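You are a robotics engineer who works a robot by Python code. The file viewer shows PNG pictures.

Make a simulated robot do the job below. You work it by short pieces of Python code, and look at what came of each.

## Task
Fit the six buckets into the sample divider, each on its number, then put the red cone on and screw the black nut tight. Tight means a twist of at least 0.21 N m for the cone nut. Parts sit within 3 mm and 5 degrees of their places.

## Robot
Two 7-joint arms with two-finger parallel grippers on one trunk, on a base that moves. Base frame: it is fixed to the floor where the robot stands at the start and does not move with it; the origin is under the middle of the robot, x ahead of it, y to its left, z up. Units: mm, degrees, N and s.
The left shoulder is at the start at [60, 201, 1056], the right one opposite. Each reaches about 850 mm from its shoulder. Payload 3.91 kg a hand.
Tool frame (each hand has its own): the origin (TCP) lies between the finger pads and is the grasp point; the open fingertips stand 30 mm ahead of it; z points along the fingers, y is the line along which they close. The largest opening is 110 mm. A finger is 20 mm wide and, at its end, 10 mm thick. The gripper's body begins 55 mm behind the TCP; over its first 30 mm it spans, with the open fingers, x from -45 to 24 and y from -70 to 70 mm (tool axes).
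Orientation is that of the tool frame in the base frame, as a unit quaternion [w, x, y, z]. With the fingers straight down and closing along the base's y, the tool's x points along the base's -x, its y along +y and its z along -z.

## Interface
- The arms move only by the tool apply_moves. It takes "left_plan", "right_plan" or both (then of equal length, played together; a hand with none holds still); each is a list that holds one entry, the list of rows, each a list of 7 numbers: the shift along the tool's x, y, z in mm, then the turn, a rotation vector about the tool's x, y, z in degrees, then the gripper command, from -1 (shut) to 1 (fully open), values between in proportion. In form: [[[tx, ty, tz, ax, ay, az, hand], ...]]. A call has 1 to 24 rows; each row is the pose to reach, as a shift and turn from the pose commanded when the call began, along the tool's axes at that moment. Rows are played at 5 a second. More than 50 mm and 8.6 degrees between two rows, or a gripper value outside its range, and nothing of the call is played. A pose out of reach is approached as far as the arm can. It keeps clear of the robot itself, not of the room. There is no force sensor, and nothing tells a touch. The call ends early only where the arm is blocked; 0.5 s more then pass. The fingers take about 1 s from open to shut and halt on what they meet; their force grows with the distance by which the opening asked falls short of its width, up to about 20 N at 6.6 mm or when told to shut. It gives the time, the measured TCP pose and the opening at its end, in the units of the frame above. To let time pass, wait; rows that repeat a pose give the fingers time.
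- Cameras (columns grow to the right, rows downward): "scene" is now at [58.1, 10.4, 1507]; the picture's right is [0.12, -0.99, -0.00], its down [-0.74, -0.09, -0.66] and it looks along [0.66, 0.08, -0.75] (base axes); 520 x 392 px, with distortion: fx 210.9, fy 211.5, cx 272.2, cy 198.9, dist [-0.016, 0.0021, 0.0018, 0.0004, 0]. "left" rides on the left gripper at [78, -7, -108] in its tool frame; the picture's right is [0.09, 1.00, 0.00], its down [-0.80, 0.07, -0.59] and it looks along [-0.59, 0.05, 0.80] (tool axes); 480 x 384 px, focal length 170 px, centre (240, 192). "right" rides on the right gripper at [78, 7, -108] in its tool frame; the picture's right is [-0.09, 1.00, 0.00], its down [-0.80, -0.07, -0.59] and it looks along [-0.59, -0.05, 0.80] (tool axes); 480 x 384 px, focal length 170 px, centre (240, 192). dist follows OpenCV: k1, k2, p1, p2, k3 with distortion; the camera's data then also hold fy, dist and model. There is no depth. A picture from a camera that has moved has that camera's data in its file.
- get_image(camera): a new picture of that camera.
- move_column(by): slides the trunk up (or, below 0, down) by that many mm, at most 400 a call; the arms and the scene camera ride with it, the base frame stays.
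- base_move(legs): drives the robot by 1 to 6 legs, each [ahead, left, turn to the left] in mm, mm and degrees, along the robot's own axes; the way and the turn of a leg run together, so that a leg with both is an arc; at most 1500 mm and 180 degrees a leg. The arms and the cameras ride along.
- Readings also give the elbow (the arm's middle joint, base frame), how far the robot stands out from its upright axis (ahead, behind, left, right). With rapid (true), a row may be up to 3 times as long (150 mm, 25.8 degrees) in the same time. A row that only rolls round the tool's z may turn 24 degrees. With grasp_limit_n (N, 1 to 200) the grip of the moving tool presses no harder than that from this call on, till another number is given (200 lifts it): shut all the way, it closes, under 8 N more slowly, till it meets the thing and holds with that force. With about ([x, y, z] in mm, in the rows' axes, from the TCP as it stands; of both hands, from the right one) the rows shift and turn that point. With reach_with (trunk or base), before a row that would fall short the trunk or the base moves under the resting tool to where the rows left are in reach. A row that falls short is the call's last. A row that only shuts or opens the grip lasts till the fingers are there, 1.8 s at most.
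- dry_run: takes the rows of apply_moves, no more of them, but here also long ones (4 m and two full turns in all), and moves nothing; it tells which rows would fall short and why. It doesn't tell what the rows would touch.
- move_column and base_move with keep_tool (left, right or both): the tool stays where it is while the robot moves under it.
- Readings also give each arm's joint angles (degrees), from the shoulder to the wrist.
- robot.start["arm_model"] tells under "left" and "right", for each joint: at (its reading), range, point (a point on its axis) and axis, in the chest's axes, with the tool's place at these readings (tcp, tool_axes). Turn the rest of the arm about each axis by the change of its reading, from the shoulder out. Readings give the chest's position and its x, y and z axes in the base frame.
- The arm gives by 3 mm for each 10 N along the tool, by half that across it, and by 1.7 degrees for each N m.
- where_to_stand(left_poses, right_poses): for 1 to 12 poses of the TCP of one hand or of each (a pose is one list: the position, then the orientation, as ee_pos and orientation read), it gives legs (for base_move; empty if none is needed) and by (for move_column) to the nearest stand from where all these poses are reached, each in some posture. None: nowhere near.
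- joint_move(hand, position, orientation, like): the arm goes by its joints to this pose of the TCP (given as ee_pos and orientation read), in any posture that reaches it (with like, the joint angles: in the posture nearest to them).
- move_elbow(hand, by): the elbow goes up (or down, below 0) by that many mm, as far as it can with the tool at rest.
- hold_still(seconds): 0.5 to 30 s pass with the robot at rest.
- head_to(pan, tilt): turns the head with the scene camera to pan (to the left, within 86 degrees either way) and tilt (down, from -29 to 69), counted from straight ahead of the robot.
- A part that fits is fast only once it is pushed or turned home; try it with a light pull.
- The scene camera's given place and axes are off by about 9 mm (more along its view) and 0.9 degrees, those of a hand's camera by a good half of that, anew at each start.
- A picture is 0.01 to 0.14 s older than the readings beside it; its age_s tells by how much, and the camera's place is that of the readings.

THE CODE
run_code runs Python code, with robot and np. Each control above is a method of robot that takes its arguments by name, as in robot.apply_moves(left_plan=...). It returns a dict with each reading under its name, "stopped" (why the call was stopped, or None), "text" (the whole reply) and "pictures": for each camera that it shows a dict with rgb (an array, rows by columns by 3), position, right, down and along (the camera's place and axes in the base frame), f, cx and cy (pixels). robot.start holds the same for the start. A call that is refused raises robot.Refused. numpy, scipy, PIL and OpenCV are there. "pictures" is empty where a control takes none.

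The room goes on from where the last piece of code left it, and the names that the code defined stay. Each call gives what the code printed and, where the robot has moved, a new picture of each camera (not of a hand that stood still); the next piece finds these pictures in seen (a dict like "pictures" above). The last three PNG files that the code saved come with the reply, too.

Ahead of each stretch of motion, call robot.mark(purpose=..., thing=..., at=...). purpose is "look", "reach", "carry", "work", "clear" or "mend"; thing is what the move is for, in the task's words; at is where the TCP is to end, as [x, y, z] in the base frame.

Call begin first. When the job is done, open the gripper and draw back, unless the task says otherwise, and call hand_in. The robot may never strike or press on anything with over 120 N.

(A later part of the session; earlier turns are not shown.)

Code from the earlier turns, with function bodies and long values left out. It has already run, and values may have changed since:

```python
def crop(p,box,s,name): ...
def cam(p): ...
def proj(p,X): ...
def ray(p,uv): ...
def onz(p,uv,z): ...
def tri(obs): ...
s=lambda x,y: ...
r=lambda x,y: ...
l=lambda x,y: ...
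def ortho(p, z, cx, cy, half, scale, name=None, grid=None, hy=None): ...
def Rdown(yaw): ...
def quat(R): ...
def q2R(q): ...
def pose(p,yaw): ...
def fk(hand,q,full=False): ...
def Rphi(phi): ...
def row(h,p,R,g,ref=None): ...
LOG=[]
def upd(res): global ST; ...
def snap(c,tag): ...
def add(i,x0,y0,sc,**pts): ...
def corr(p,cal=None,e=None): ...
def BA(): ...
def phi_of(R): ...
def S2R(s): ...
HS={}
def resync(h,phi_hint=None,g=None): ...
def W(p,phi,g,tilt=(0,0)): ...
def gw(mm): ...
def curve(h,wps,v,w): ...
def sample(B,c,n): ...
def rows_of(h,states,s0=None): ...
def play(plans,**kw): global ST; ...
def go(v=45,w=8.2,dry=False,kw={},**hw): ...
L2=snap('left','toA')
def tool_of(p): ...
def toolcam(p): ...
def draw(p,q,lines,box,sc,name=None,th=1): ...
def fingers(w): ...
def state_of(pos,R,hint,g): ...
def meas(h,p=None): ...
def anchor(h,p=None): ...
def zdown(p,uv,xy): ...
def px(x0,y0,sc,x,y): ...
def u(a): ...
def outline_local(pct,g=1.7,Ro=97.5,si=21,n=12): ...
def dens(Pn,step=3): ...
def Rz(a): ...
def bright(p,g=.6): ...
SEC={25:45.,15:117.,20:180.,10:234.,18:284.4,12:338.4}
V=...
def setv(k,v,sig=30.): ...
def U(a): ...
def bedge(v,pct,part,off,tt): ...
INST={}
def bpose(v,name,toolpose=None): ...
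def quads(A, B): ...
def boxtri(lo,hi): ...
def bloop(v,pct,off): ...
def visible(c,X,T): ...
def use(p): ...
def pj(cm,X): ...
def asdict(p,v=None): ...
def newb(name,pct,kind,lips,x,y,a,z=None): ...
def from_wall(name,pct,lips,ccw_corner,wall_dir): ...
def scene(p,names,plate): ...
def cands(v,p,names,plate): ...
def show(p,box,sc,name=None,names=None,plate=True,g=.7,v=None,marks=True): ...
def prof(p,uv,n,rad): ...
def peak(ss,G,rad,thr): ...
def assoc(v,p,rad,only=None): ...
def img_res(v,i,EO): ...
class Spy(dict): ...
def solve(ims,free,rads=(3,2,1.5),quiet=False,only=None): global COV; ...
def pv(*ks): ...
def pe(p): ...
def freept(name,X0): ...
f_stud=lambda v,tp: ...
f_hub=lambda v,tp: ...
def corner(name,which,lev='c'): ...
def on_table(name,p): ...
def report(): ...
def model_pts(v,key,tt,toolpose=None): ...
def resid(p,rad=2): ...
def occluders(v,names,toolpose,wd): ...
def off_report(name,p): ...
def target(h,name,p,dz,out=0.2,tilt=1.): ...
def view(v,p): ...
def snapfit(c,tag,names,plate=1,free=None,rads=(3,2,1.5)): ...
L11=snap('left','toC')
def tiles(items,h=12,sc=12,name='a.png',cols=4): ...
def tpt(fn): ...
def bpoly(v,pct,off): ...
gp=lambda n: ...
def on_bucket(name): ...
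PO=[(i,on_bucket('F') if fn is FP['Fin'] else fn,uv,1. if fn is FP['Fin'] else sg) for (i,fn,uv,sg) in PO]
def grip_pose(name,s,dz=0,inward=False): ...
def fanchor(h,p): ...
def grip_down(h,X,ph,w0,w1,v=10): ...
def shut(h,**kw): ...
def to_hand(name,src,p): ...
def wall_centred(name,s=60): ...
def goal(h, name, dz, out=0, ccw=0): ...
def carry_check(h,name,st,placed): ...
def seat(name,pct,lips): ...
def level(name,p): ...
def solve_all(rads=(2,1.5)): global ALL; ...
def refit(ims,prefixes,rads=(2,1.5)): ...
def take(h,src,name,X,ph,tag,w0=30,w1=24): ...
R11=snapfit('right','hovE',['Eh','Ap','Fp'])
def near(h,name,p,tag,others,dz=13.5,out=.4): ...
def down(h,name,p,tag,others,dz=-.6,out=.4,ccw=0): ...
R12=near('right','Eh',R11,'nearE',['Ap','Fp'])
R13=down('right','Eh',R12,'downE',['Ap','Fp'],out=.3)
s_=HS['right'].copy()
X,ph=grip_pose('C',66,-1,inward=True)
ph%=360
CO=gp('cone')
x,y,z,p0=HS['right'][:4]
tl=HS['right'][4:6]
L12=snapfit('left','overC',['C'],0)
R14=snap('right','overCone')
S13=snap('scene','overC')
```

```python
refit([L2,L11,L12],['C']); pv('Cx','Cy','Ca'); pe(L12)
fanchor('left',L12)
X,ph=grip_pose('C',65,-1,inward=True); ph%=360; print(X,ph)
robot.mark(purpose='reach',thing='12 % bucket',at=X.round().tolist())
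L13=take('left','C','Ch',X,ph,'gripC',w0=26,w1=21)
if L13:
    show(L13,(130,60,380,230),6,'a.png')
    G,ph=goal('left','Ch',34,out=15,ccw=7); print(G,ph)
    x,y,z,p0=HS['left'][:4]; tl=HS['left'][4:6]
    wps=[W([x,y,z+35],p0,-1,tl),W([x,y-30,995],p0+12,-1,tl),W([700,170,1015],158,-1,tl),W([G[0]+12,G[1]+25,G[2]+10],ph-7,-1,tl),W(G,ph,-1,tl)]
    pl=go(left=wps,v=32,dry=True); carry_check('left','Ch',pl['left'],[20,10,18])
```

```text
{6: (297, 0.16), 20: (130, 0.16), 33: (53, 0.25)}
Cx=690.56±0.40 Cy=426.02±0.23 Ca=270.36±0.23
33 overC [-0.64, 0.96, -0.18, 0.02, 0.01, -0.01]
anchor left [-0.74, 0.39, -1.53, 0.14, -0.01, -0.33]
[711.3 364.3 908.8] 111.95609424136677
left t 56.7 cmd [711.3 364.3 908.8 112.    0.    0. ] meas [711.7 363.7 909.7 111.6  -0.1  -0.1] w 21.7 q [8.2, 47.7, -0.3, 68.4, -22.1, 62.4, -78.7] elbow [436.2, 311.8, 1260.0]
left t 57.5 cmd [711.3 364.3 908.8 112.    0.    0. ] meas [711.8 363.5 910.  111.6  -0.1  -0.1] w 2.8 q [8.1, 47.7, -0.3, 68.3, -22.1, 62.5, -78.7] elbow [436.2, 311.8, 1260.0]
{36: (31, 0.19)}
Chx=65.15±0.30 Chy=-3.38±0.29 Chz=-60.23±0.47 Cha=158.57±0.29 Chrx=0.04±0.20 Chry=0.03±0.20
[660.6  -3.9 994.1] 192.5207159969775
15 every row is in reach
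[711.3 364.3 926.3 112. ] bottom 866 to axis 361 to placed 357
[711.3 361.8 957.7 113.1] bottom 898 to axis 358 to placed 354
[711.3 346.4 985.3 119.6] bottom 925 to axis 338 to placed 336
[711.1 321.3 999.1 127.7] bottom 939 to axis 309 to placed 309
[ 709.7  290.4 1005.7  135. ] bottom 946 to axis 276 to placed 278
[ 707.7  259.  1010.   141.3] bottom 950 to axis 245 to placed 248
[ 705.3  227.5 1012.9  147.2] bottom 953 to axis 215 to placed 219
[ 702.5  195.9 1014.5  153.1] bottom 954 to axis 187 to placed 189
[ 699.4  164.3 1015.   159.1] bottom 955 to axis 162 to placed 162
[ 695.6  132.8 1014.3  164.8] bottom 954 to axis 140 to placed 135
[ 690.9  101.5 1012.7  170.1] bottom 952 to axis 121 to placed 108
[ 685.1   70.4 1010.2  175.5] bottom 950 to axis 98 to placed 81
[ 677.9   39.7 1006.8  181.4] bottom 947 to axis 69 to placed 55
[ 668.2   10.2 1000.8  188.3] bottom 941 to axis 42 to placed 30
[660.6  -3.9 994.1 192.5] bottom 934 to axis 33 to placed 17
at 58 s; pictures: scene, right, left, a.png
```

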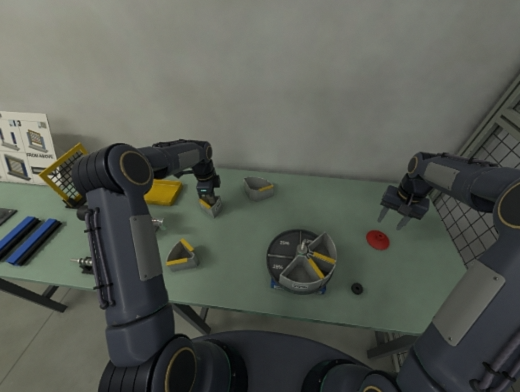

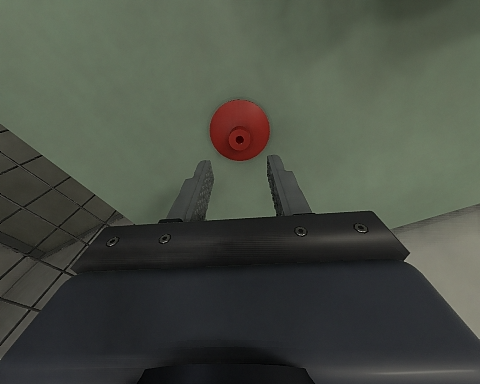

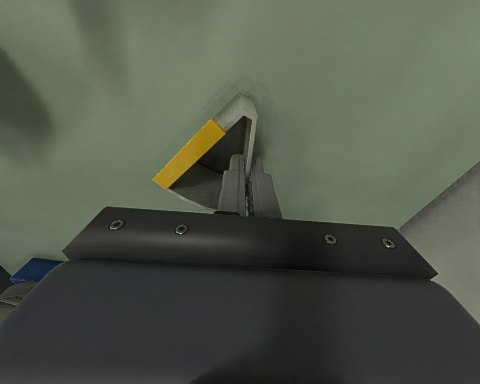

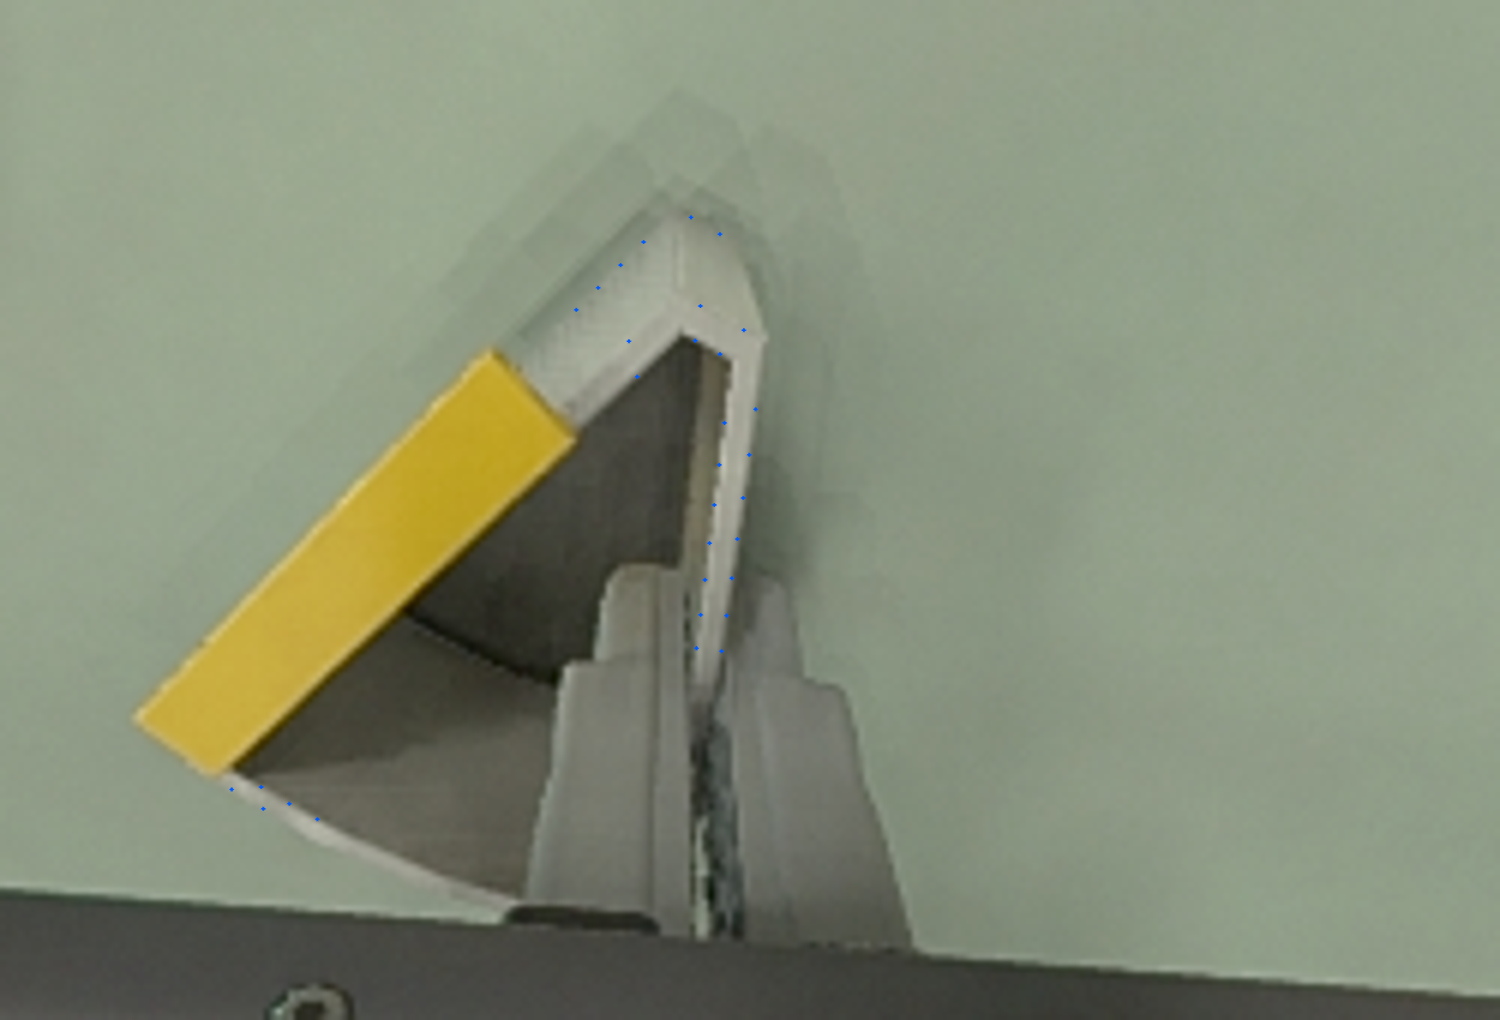

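```python
robot.mark(purpose='carry',thing='12 % bucket',at=goal('left','Ch',0)[0].round().tolist())
go(left=wps,v=32)
L14=snapfit('left','hovC',['Ch','Ap','Fp','Ep'],free=lambda k:k.startswith('Ep')); refit([L13,L14],['Ch','Ep']); pv(*['Ch'+k for k in('x','y','z','a','rx','ry')])
off_report('Ch',L14);off_report('Ep',L14)
show(L14,(70,0,380,230),5,'a.png');
```

```text
left t 61.1 cmd [660.6  -3.9 994.1 192.5   0.    0. ] meas [661.2  -3.2 992.1 192.5  -0.1  -0.2] w 2.8 q [-43.5, 45.6, -13.3, 82.8, -8.1, 63.5, 37.9] elbow [404.3, 116.5, 1333.3]
{37: (307, 0.42)}
37 hovC [1.43, -0.34, 0.45, 0.08, 0.0, -0.21]
{36: (30, 0.27), 37: (312, 0.34)}
Chx=65.36±0.26 Chy=-3.48±0.26 Chz=-60.04±0.43 Cha=158.53±0.27 Chrx=0.06±0.20 Chry=-0.05±0.19
Ch offset at middle (out,ccw,up) [16.41, 6.35, 33.48] tilt,yaw [-0.13, 0.05, -0.27]
   gaps ccw rib [1.18, 1.55] cw rib [13.33, 12.95] rim [-16.85, -15.74, -12.86] heights [33.5, 33.4, 33.5, 33.5, 33.5]
Ep offset at middle (out,ccw,up) [0.53, 0.5, 0.45] tilt,yaw [-0.05, -0.03, 0.1]
   gaps ccw rib [1.13, 0.99] cw rib [1.86, 2.0] rim [0.18, 0.3, 0.58] heights [0.4, 0.4, 0.4, 0.5, 0.5]
at 61 s; pictures: scene, left, a.png
```

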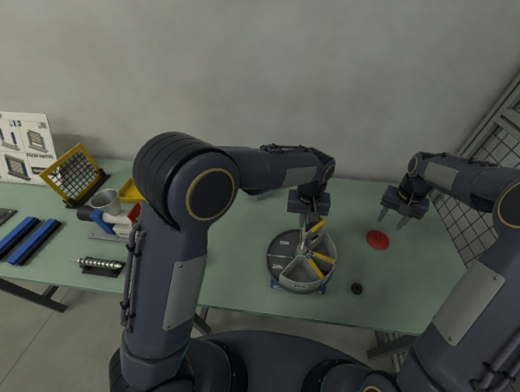

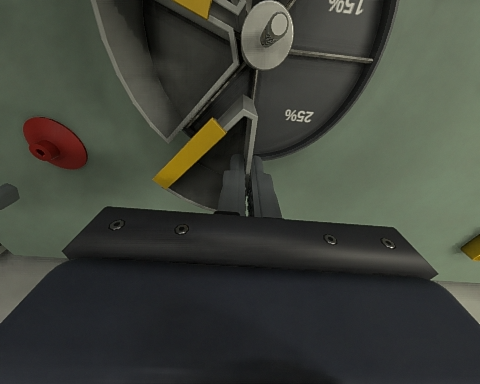

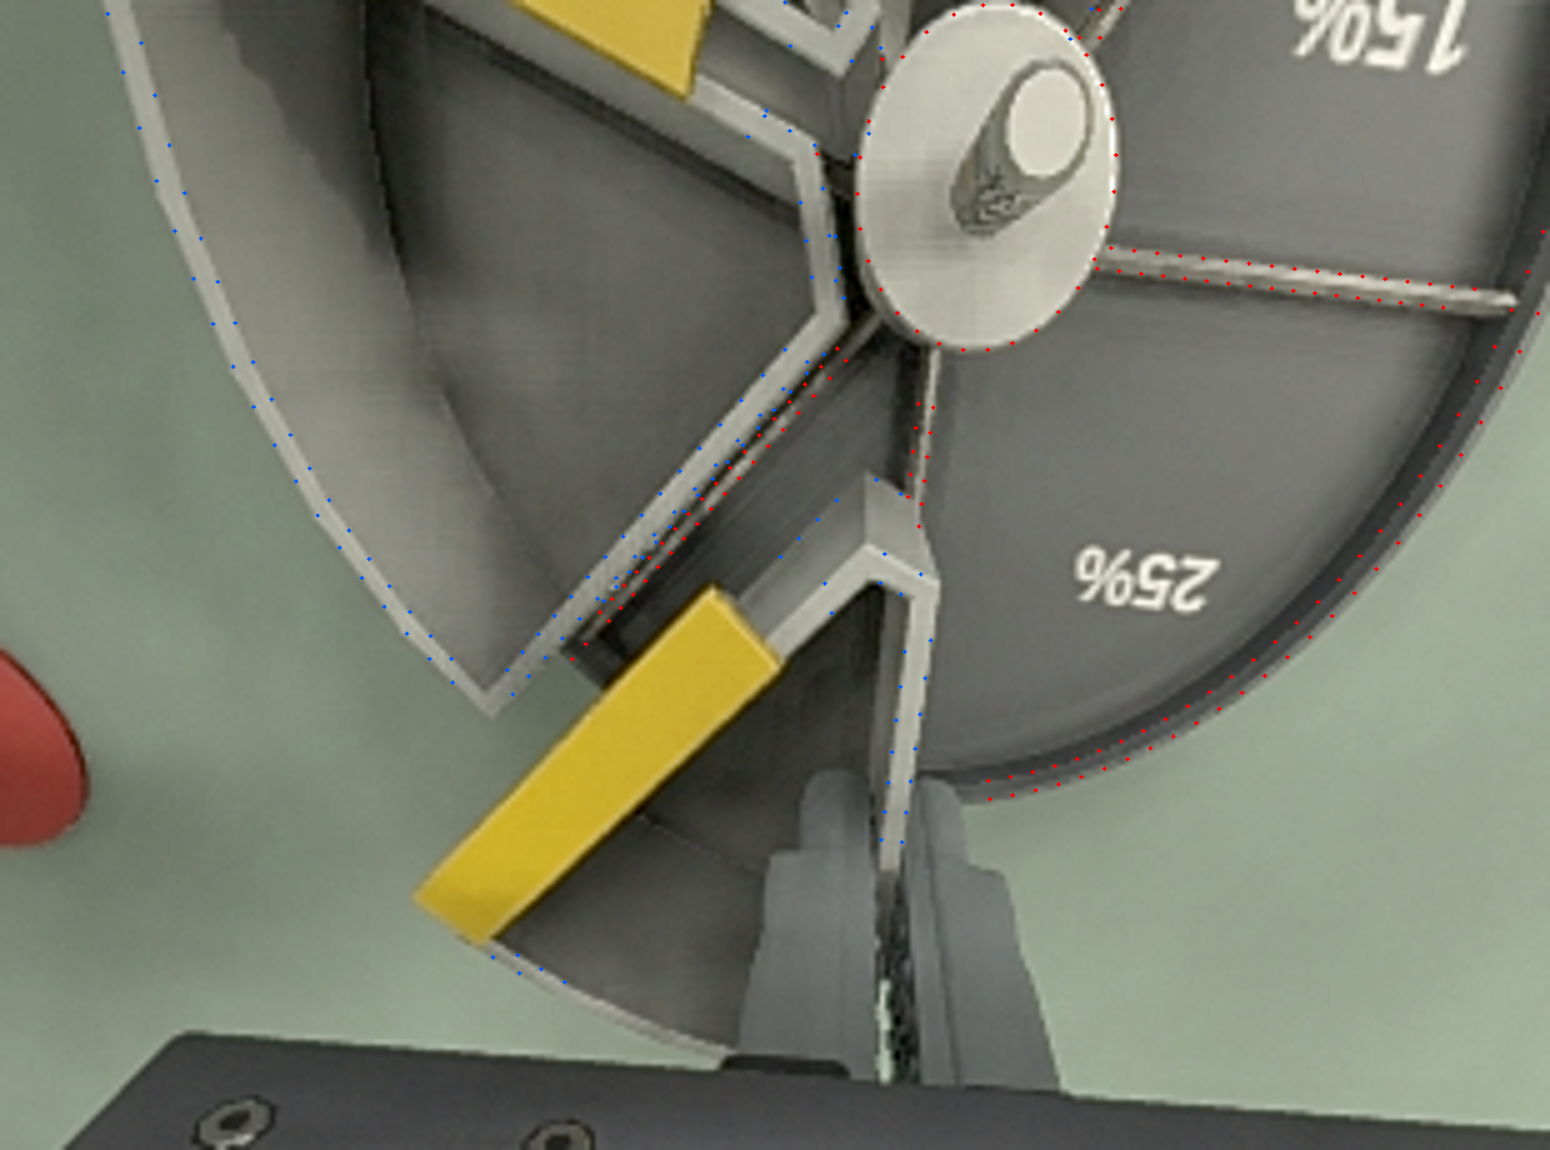

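```python
PO.append((L14['i'],f_stud,px(70,0,5,1047,119),.4))
L15=near('left','Ch',L14,'nearC',['Ap','Fp','Ep'],out=.3)
show(L15,(70,0,380,230),5,'a.png');
```

```text
delta [-17.04, -3.84, -19.95, 0.27, 0.08, -0.05, 0.0]
left t 62.2 cmd [643.5  -7.8 974.1 192.8   0.1  -0.1] meas [645.3  -8.8 973.  192.6   0.   -0.2] w 2.8 q [-44.5, 45.3, -13.4, 87.8, -8.4, 59.1, 39.5] elbow [402.9, 113.8, 1338.9]
{38: (260, 0.43)}
38 nearC [1.32, -1.25, -1.17, 0.11, 0.13, 0.07]
Ch offset at middle (out,ccw,up) [-0.02, 0.6, 13.99] tilt,yaw [0.04, -0.02, -0.08]
   gaps ccw rib [0.6, 0.71] cw rib [1.81, 1.71] rim [0.61, 0.84, 1.08] heights [14.0, 14.0, 14.0, 14.0, 14.0]
at 62 s; pictures: scene, left, a.png
```

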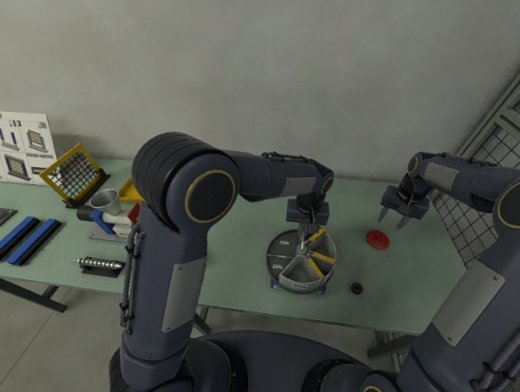

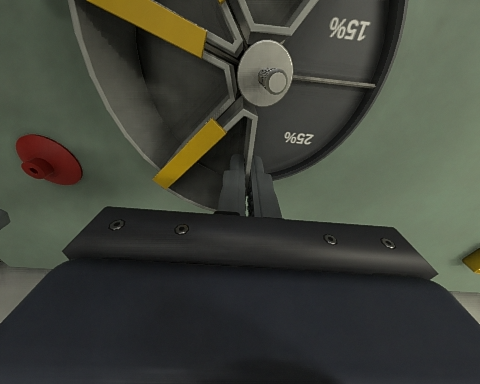

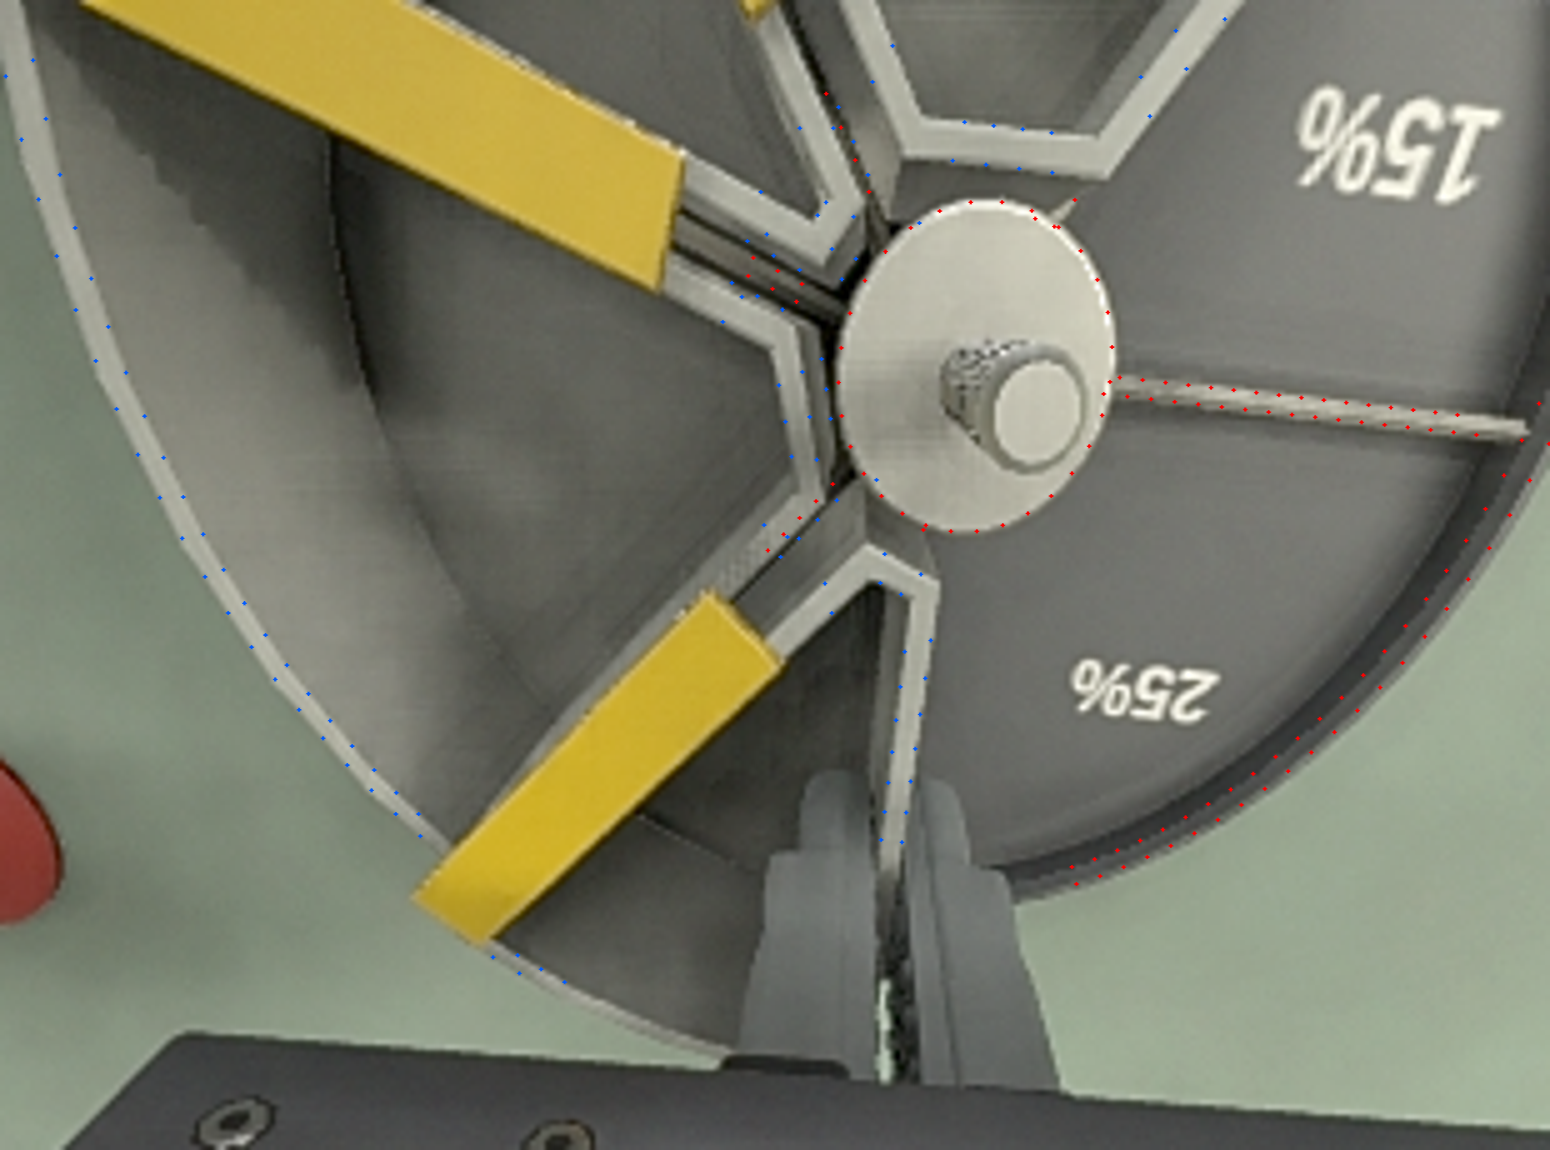

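```python
PO.append((L15['i'],f_stud,px(70,0,5,1037,412),.4))
L16=down('left','Ch',L15,'downC',['Ap','Fp','Ep'],out=.3)
show(L16,(70,0,380,230),5,'a.png');
```

```text
delta [0.2, -0.61, -14.59, 0.08, -0.02, 0.01, 0.0]
left t 63.4 cmd [643.7  -8.4 959.6 192.9   0.1  -0. ] meas [644.4 -10.4 959.4 193.    0.   -0.1] w 2.8 q [-44.2, 46.7, -13.4, 88.4, -8.2, 57.2, 39.9] elbow [410.8, 107.4, 1333.1]
{39: (242, 0.4)}
39 downC [0.91, 0.08, 0.64, 0.06, 0.15, 0.05]
Ch offset at middle (out,ccw,up) [0.69, -0.52, 0.19] tilt,yaw [-0.07, 0.1, 0.33]
   gaps ccw rib [2.17, 1.71] cw rib [0.77, 1.23] rim [0.48, 0.14, -0.11] heights [0.3, 0.1, 0.3, 0.2, 0.1]
at 63 s; pictures: scene, left, a.png
```

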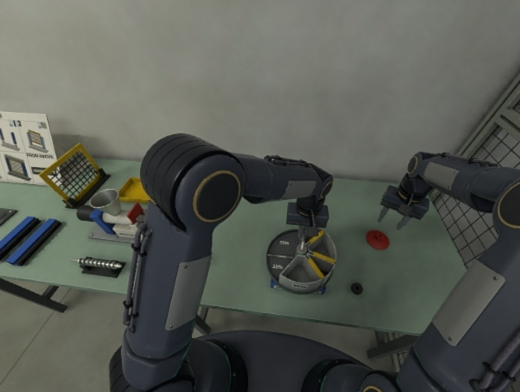

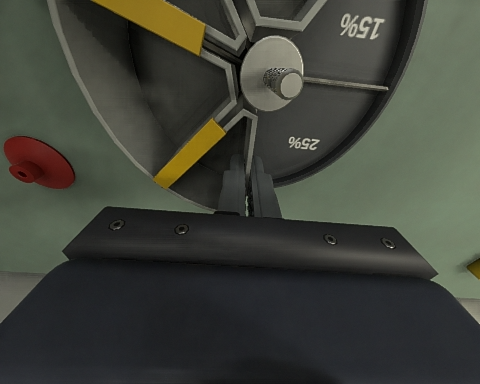

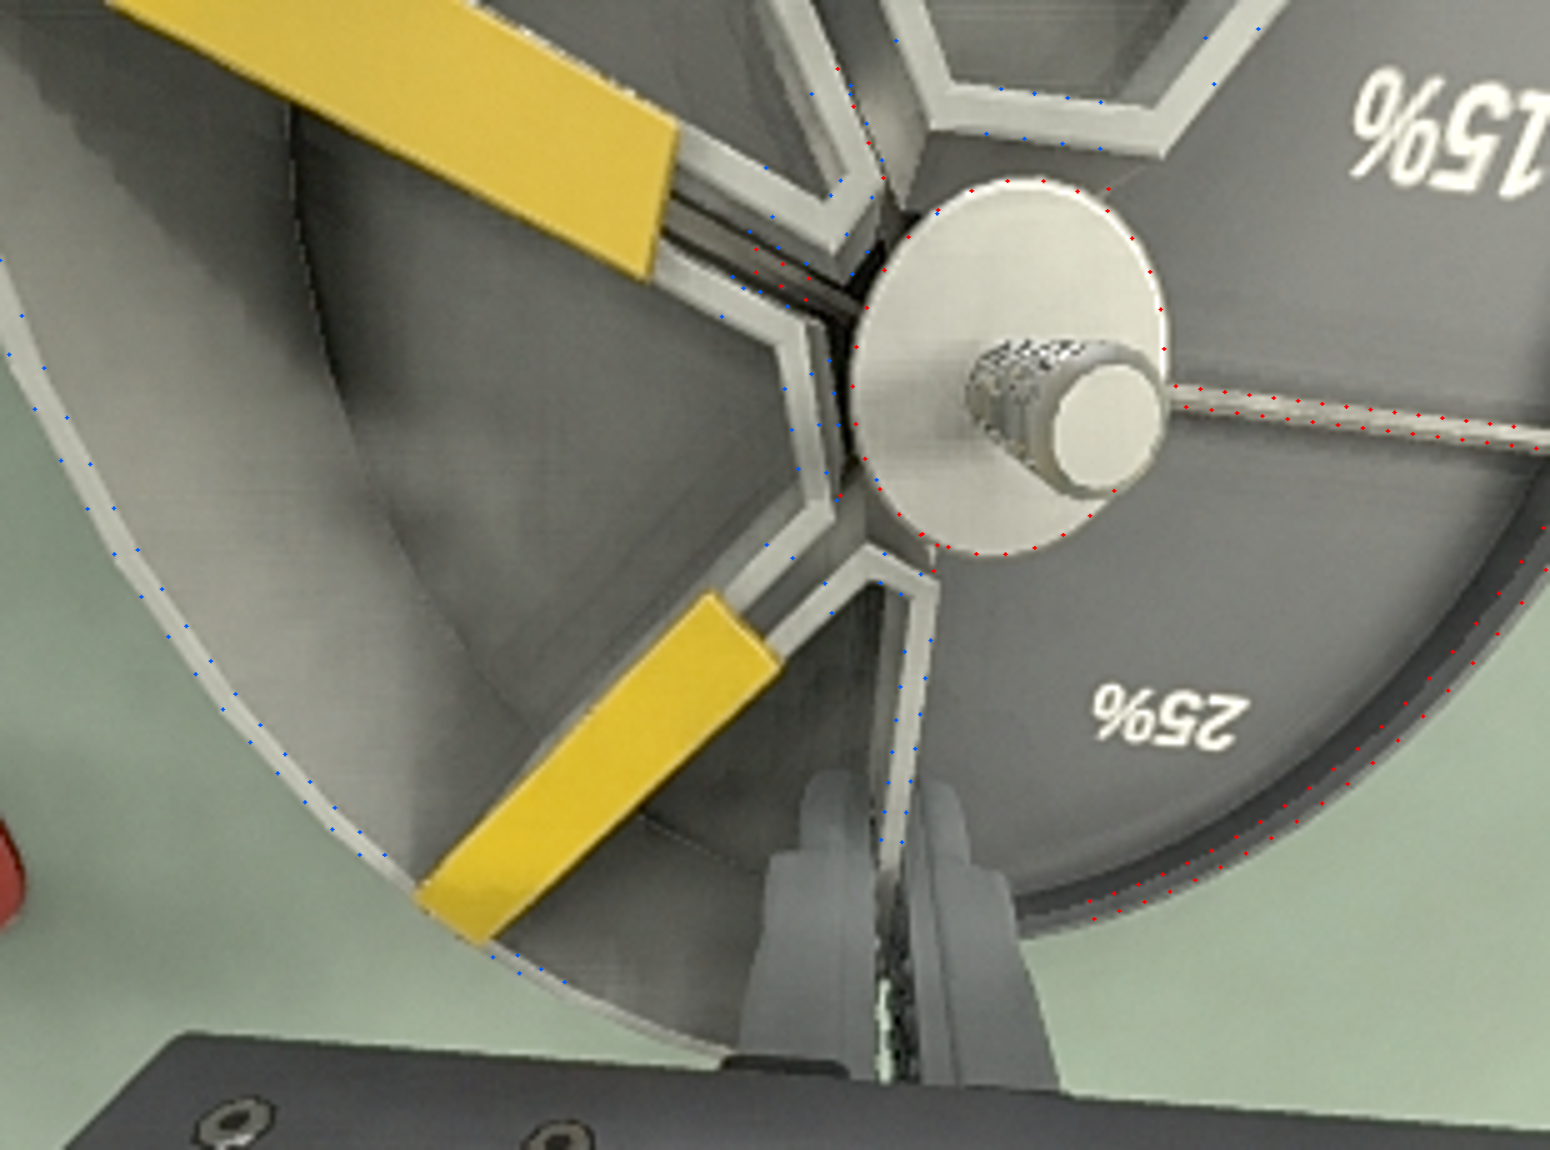

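```python
PO.append((L16['i'],f_stud,px(70,0,5,1108,425),.4))
seat('Cp',12,[-1])
robot.mark(purpose='clear',thing='12 % bucket',at=[644,-9,1020])
s_=HS['left'].copy(); s_[6]=gw(19); play({'left':[s_]})
fanchor('left',L16)
X,ph=grip_pose('D',52,-3,inward=True); ph%=360; print(X,ph)
x,y,z,p0=HS['left'][:4]; tl=HS['left'][4:6]
robot.mark(purpose='reach',thing='25 % bucket',at=X.round().tolist())
go(left=[W([x,y,z+35],p0,gw(19),tl),W([x+8,y+14,z+58],p0+2,gw(19),tl),W([735,135,1015],210,gw(32),tl),W([X[0]-8,X[1]-12,995],ph-1,gw(40),tl),W([X[0],X[1],968],ph,gw(40),tl)],v=32)
L17=snapfit('left','overD',['D'],0,free=lambda k:k in('Dx','Dy','Da')); S14=snap('scene','overD')
show(L17,(90,50,350,230),6,'a.png'); crop(S14,(250,215,350,305),10,'b.png'); pv('Dx','Dy','Da')
```

```text
left t 64.8 cmd [643.7  -8.4 959.6 192.9   0.1  -0. ] meas [645.   -7.6 959.1 193.    0.1   0. ] w 18.8 q [-44.1, 46.6, -13.4, 88.6, -8.3, 57.1, 39.9] elbow [408.6, 109.7, 1333.0]
anchor left [1.7, -0.75, 0.57, 0.03, -0.05, 0.1]
[816.4 261.  906.8] 224.83392953265266
left t 68.2 cmd [816.4 261.  968.  224.8   0.1  -0. ] meas [815.9 262.1 967.8 224.8   0.    0. ] w 39.7 q [-11.7, 63.3, -20.5, 37.4, -2.0, 81.4, 35.1] elbow [509.1, 210.6, 1221.2]
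{40: (81, 0.26)}
40 overD [0.0, -0.0, 0.54, -0.0, -0.0, 0.0]
Dx=778.81±0.74 Dy=226.88±0.80 Da=-0.28±0.28
at 68 s; pictures: scene, left, a.png, b.png
```

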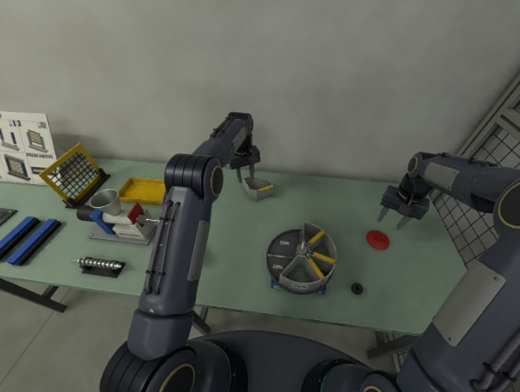

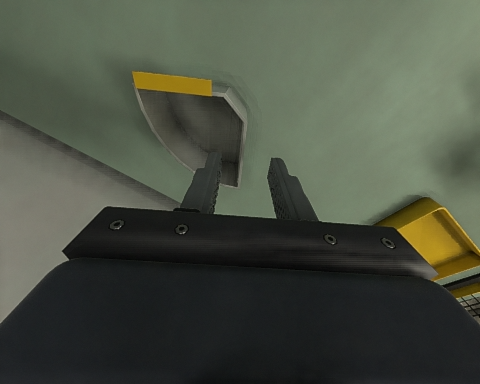

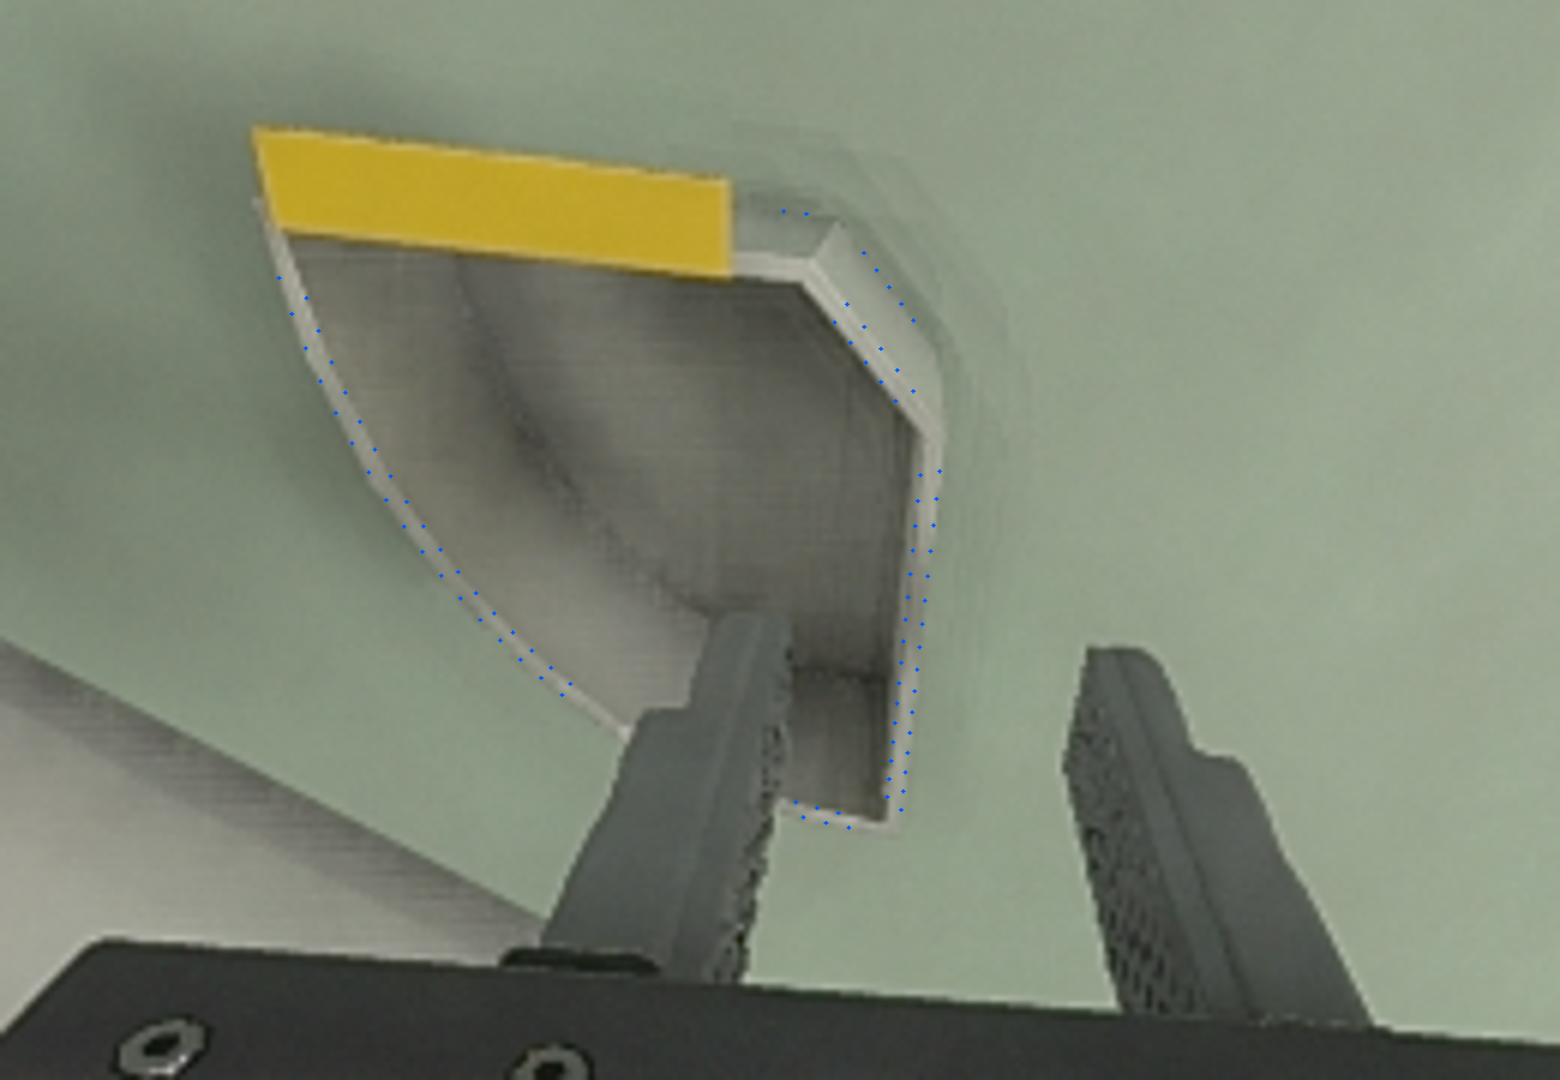

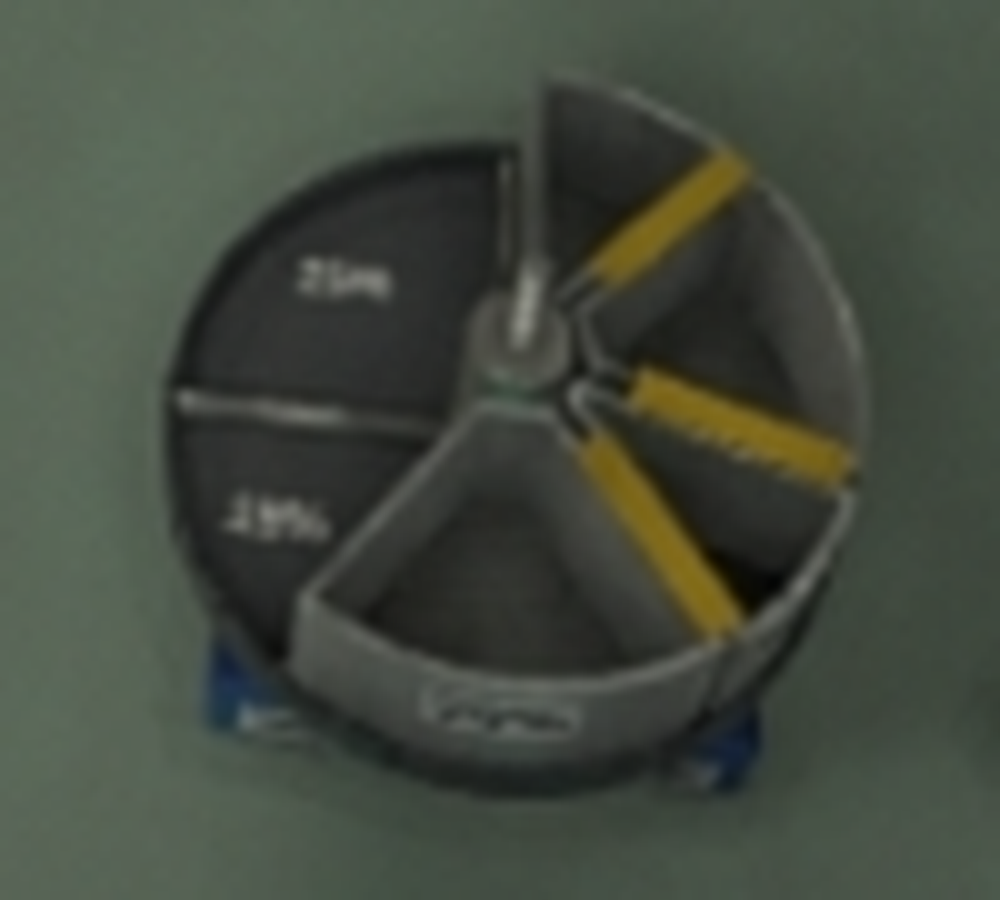

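```python
fanchor('left',L17)
X,ph=grip_pose('D',52,-3,inward=True); ph%=360; print(X,ph)
L18=take('left','D','Dh',X,ph,'gripD',w0=32,w1=24)
if L18:
    show(L18,(70,50,330,230),6,'a.png')
    G,ph=goal('left','Dh',34,out=16,ccw=5); print(G,ph)
    x,y,z,p0=HS['left'][:4]; tl=HS['left'][4:6]
    wps=[W([x,y,z+35],p0,-1,tl),W([x-25,y-18,990],p0+9,-1,tl),W([680,160,1010],260,-1,tl),W([G[0]+18,G[1]+22,G[2]+9],ph-4,-1,tl),W(G,ph,-1,tl)]
    pl=go(left=wps,v=30,dry=True); carry_check('left','Dh',pl['left'],[20,10,18,12])
```

```text
anchor left [0.36, 1.9, 0.51, -0.04, 0.02, -0.05]
[818.4 260.8 906.8] 224.72388409326567
left t 70.3 cmd [818.4 260.8 906.8 224.7   0.1  -0. ] meas [817.  258.9 906.3 224.8   0.3  -0.2] w 23.8 q [-10.5, 66.9, -20.2, 41.6, -1.9, 73.2, 35.4] elbow [519.4, 210.8, 1200.1]
left t 71.3 cmd [818.4 260.8 906.8 224.7   0.1  -0. ] meas [817.4 259.4 906.9 224.8   0.2  -0.2] w 2.6 q [-10.4, 66.9, -20.1, 41.6, -1.9, 73.3, 35.3] elbow [519.4, 210.8, 1200.1]
{42: (39, 0.99)}
Dhx=49.28±0.43 Dhy=-3.58±0.31 Dhz=-58.07±0.40 Dha=135.22±0.31 Dhrx=0.08±0.21 Dhry=-0.48±0.21
[577.5  45.7 991.9] 282.4701644235384
14 every row is in reach
[818.4 260.8 923.3 224.7] bottom 864 to axis 320 to placed 238
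[816.8 259.6 953.  225.3] bottom 894 to axis 318 to placed 237
[804.8 250.9 978.8 229.9] bottom 920 to axis 305 to placed 228
[784.2 236.3 993.9 236.4] bottom 935 to axis 283 to placed 210
[ 760.2  219.8 1000.9  242.4] bottom 942 to axis 258 to placed 187
[ 735.8  203.  1005.4  247.9] bottom 947 to axis 232 to placed 164
[ 711.6  185.6 1008.4  253.1] bottom 950 to axis 206 to placed 141
[ 688.1  167.  1009.9  258.2] bottom 951 to axis 180 to placed 119
[ 666.   146.9 1009.8  263.1] bottom 951 to axis 154 to placed 98
[ 645.3  125.3 1008.5  267.6] bottom 950 to axis 128 to placed 77
[ 625.5  102.9 1006.2  271.9] bottom 947 to axis 101 to placed 58
[ 606.2   80.2 1003.1  276.1] bottom 944 to axis 75 to placed 41
[587.2  57.8 997.7 280.3] bottom 939 to axis 48 to placed 26
[577.5  45.7 991.9 282.5] bottom 933 to axis 34 to placed 20
at 71 s; pictures: scene, left, a.png
```

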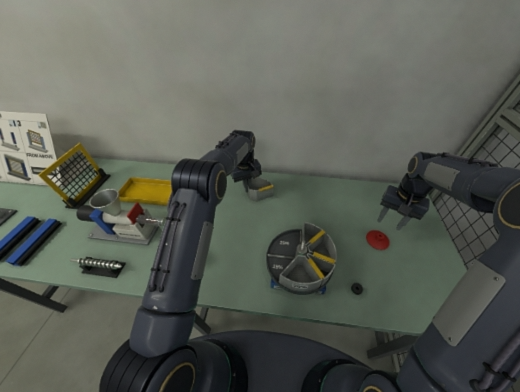

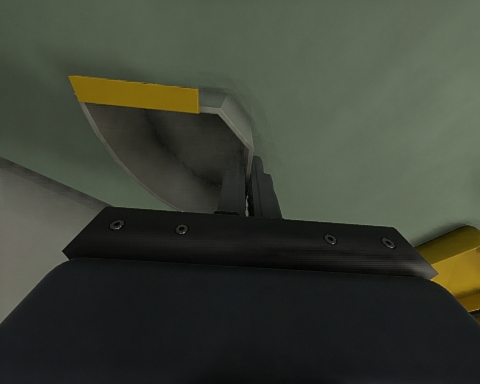

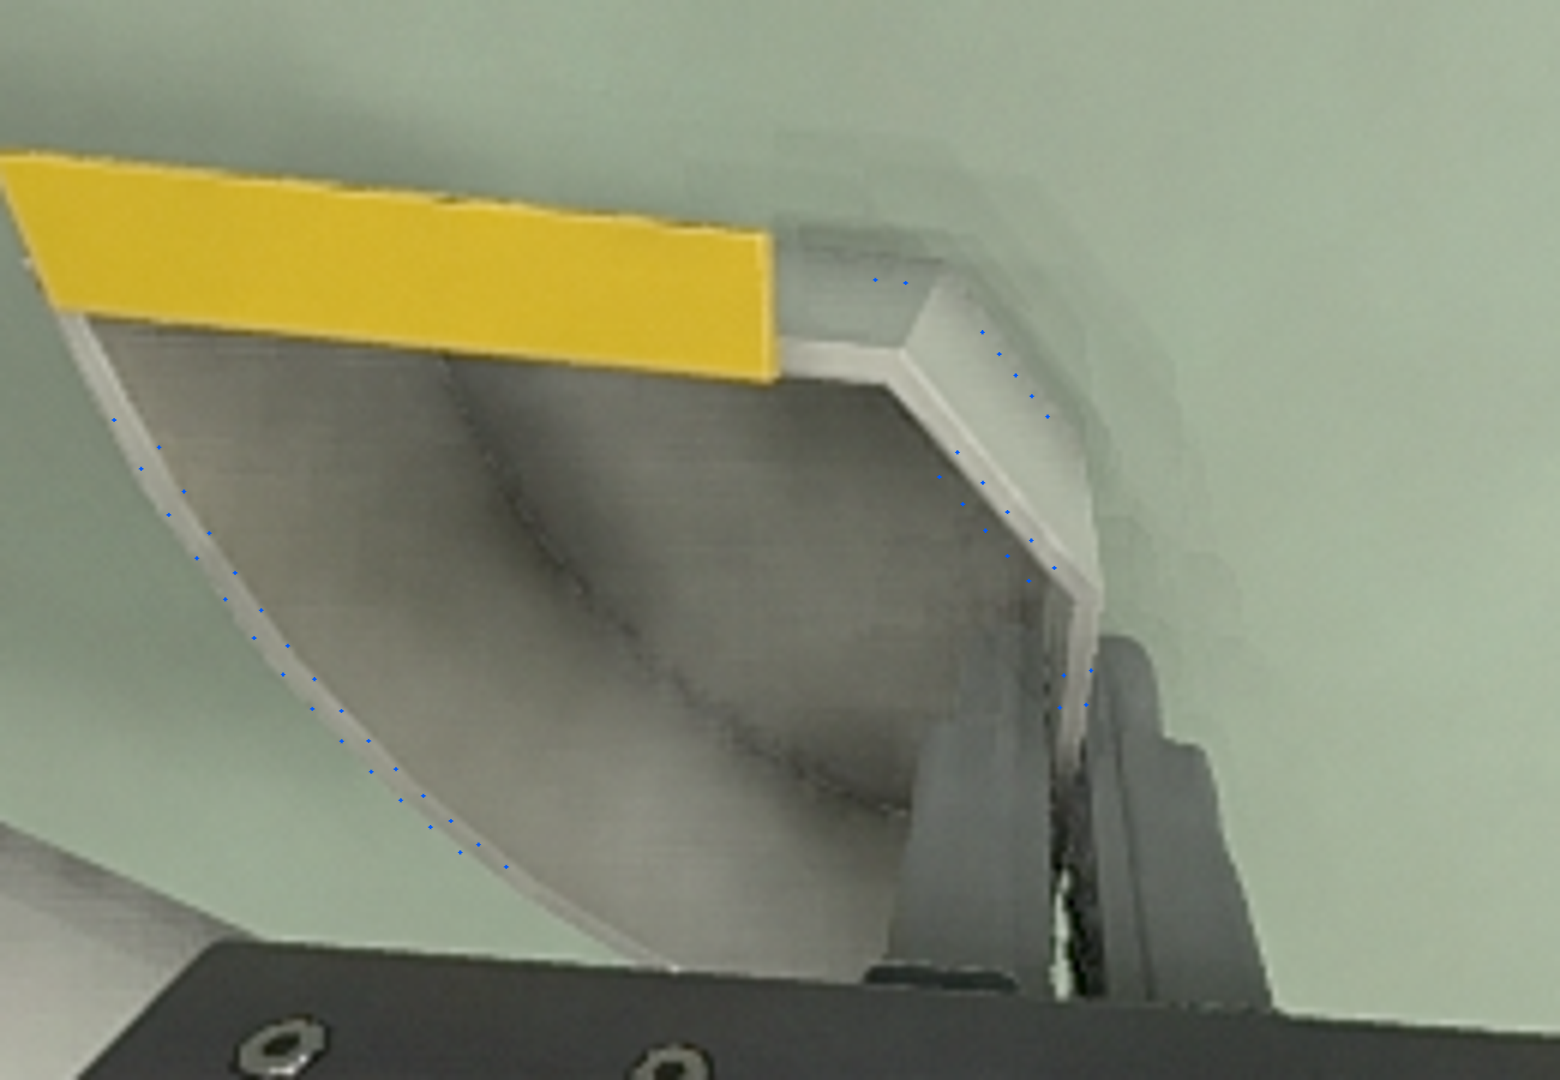

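```python
PO+=[(L18['i'],corner('Dh',2),px(70,50,6,897,366),.4),(L18['i'],corner('Dh',0),px(70,50,6,1087,592),.4)]
refit([L18],['Dh'],rads=(0,2,1.5)); pv(*['Dh'+k for k in('x','y','z','a','rx','ry')])
show(L18,(70,50,330,230),6,'b.png')
G,ph=goal('left','Dh',34,out=16,ccw=5); print(G,ph)
wps[-2:]=[W([G[0]+18,G[1]+22,G[2]+9],ph-4,-1,tl),W(G,ph,-1,tl)]
robot.mark(purpose='carry',thing='25 % bucket',at=goal('left','Dh',0)[0].round().tolist())
go(left=wps,v=30)
L19=snapfit('left','hovD',['Dh','Ap','Fp','Ep','Cp'],free=lambda k:k.startswith('Cp')); refit([L18,L19],['Dh','Cp']); pv(*['Dh'+k for k in('x','y','z','a','rx','ry')])
off_report('Dh',L19);off_report('Cp',L19)
show(L19,(60,0,370,230),5,'a.png');
```

```text
{42: (50, 0.59)}
Dhx=52.33±0.26 Dhy=-3.40±0.25 Dhz=-57.60±0.37 Dha=135.31±0.25 Dhrx=0.19±0.19 Dhry=-0.24±0.19
[576.8  48.7 991.5] 282.38333486108195
left t 74.5 cmd [576.8  48.7 991.5 282.4   0.1  -0. ] meas [575.7  46.6 990.3 282.3   0.1  -0.1] w 2.6 q [-60.7, 35.2, -36.4, 105.3, 2.8, 54.8, 116.3] elbow [323.5, 107.2, 1374.3]
{43: (383, 0.4)}
43 hovD [1.66, 0.54, -0.08, 0.03, 0.07, 0.04]
{42: (52, 0.3), 43: (382, 0.39)}
Dhx=52.48±0.20 Dhy=-3.48±0.22 Dhz=-57.18±0.32 Dha=135.29±0.24 Dhrx=0.15±0.18 Dhry=-0.41±0.16
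Dh offset at middle (out,ccw,up) [13.54, 5.73, 32.0] tilt,yaw [-0.47, 0.25, -0.16]
   gaps ccw rib [6.68, 6.89] cw rib [14.9, 14.69] rim [-13.17, -12.85, -5.76] heights [32.1, 31.4, 32.3, 32.5, 31.8]
Cp offset at middle (out,ccw,up) [0.31, -0.36, -0.81] tilt,yaw [0.01, 0.08, 0.44]
   gaps ccw rib [1.94, 1.34] cw rib [0.71, 1.31] rim [0.83, 0.53, 0.26] heights [-0.8, -0.8, -0.8, -0.9, -0.9]
at 75 s; pictures: scene, left, b.png, a.png
```

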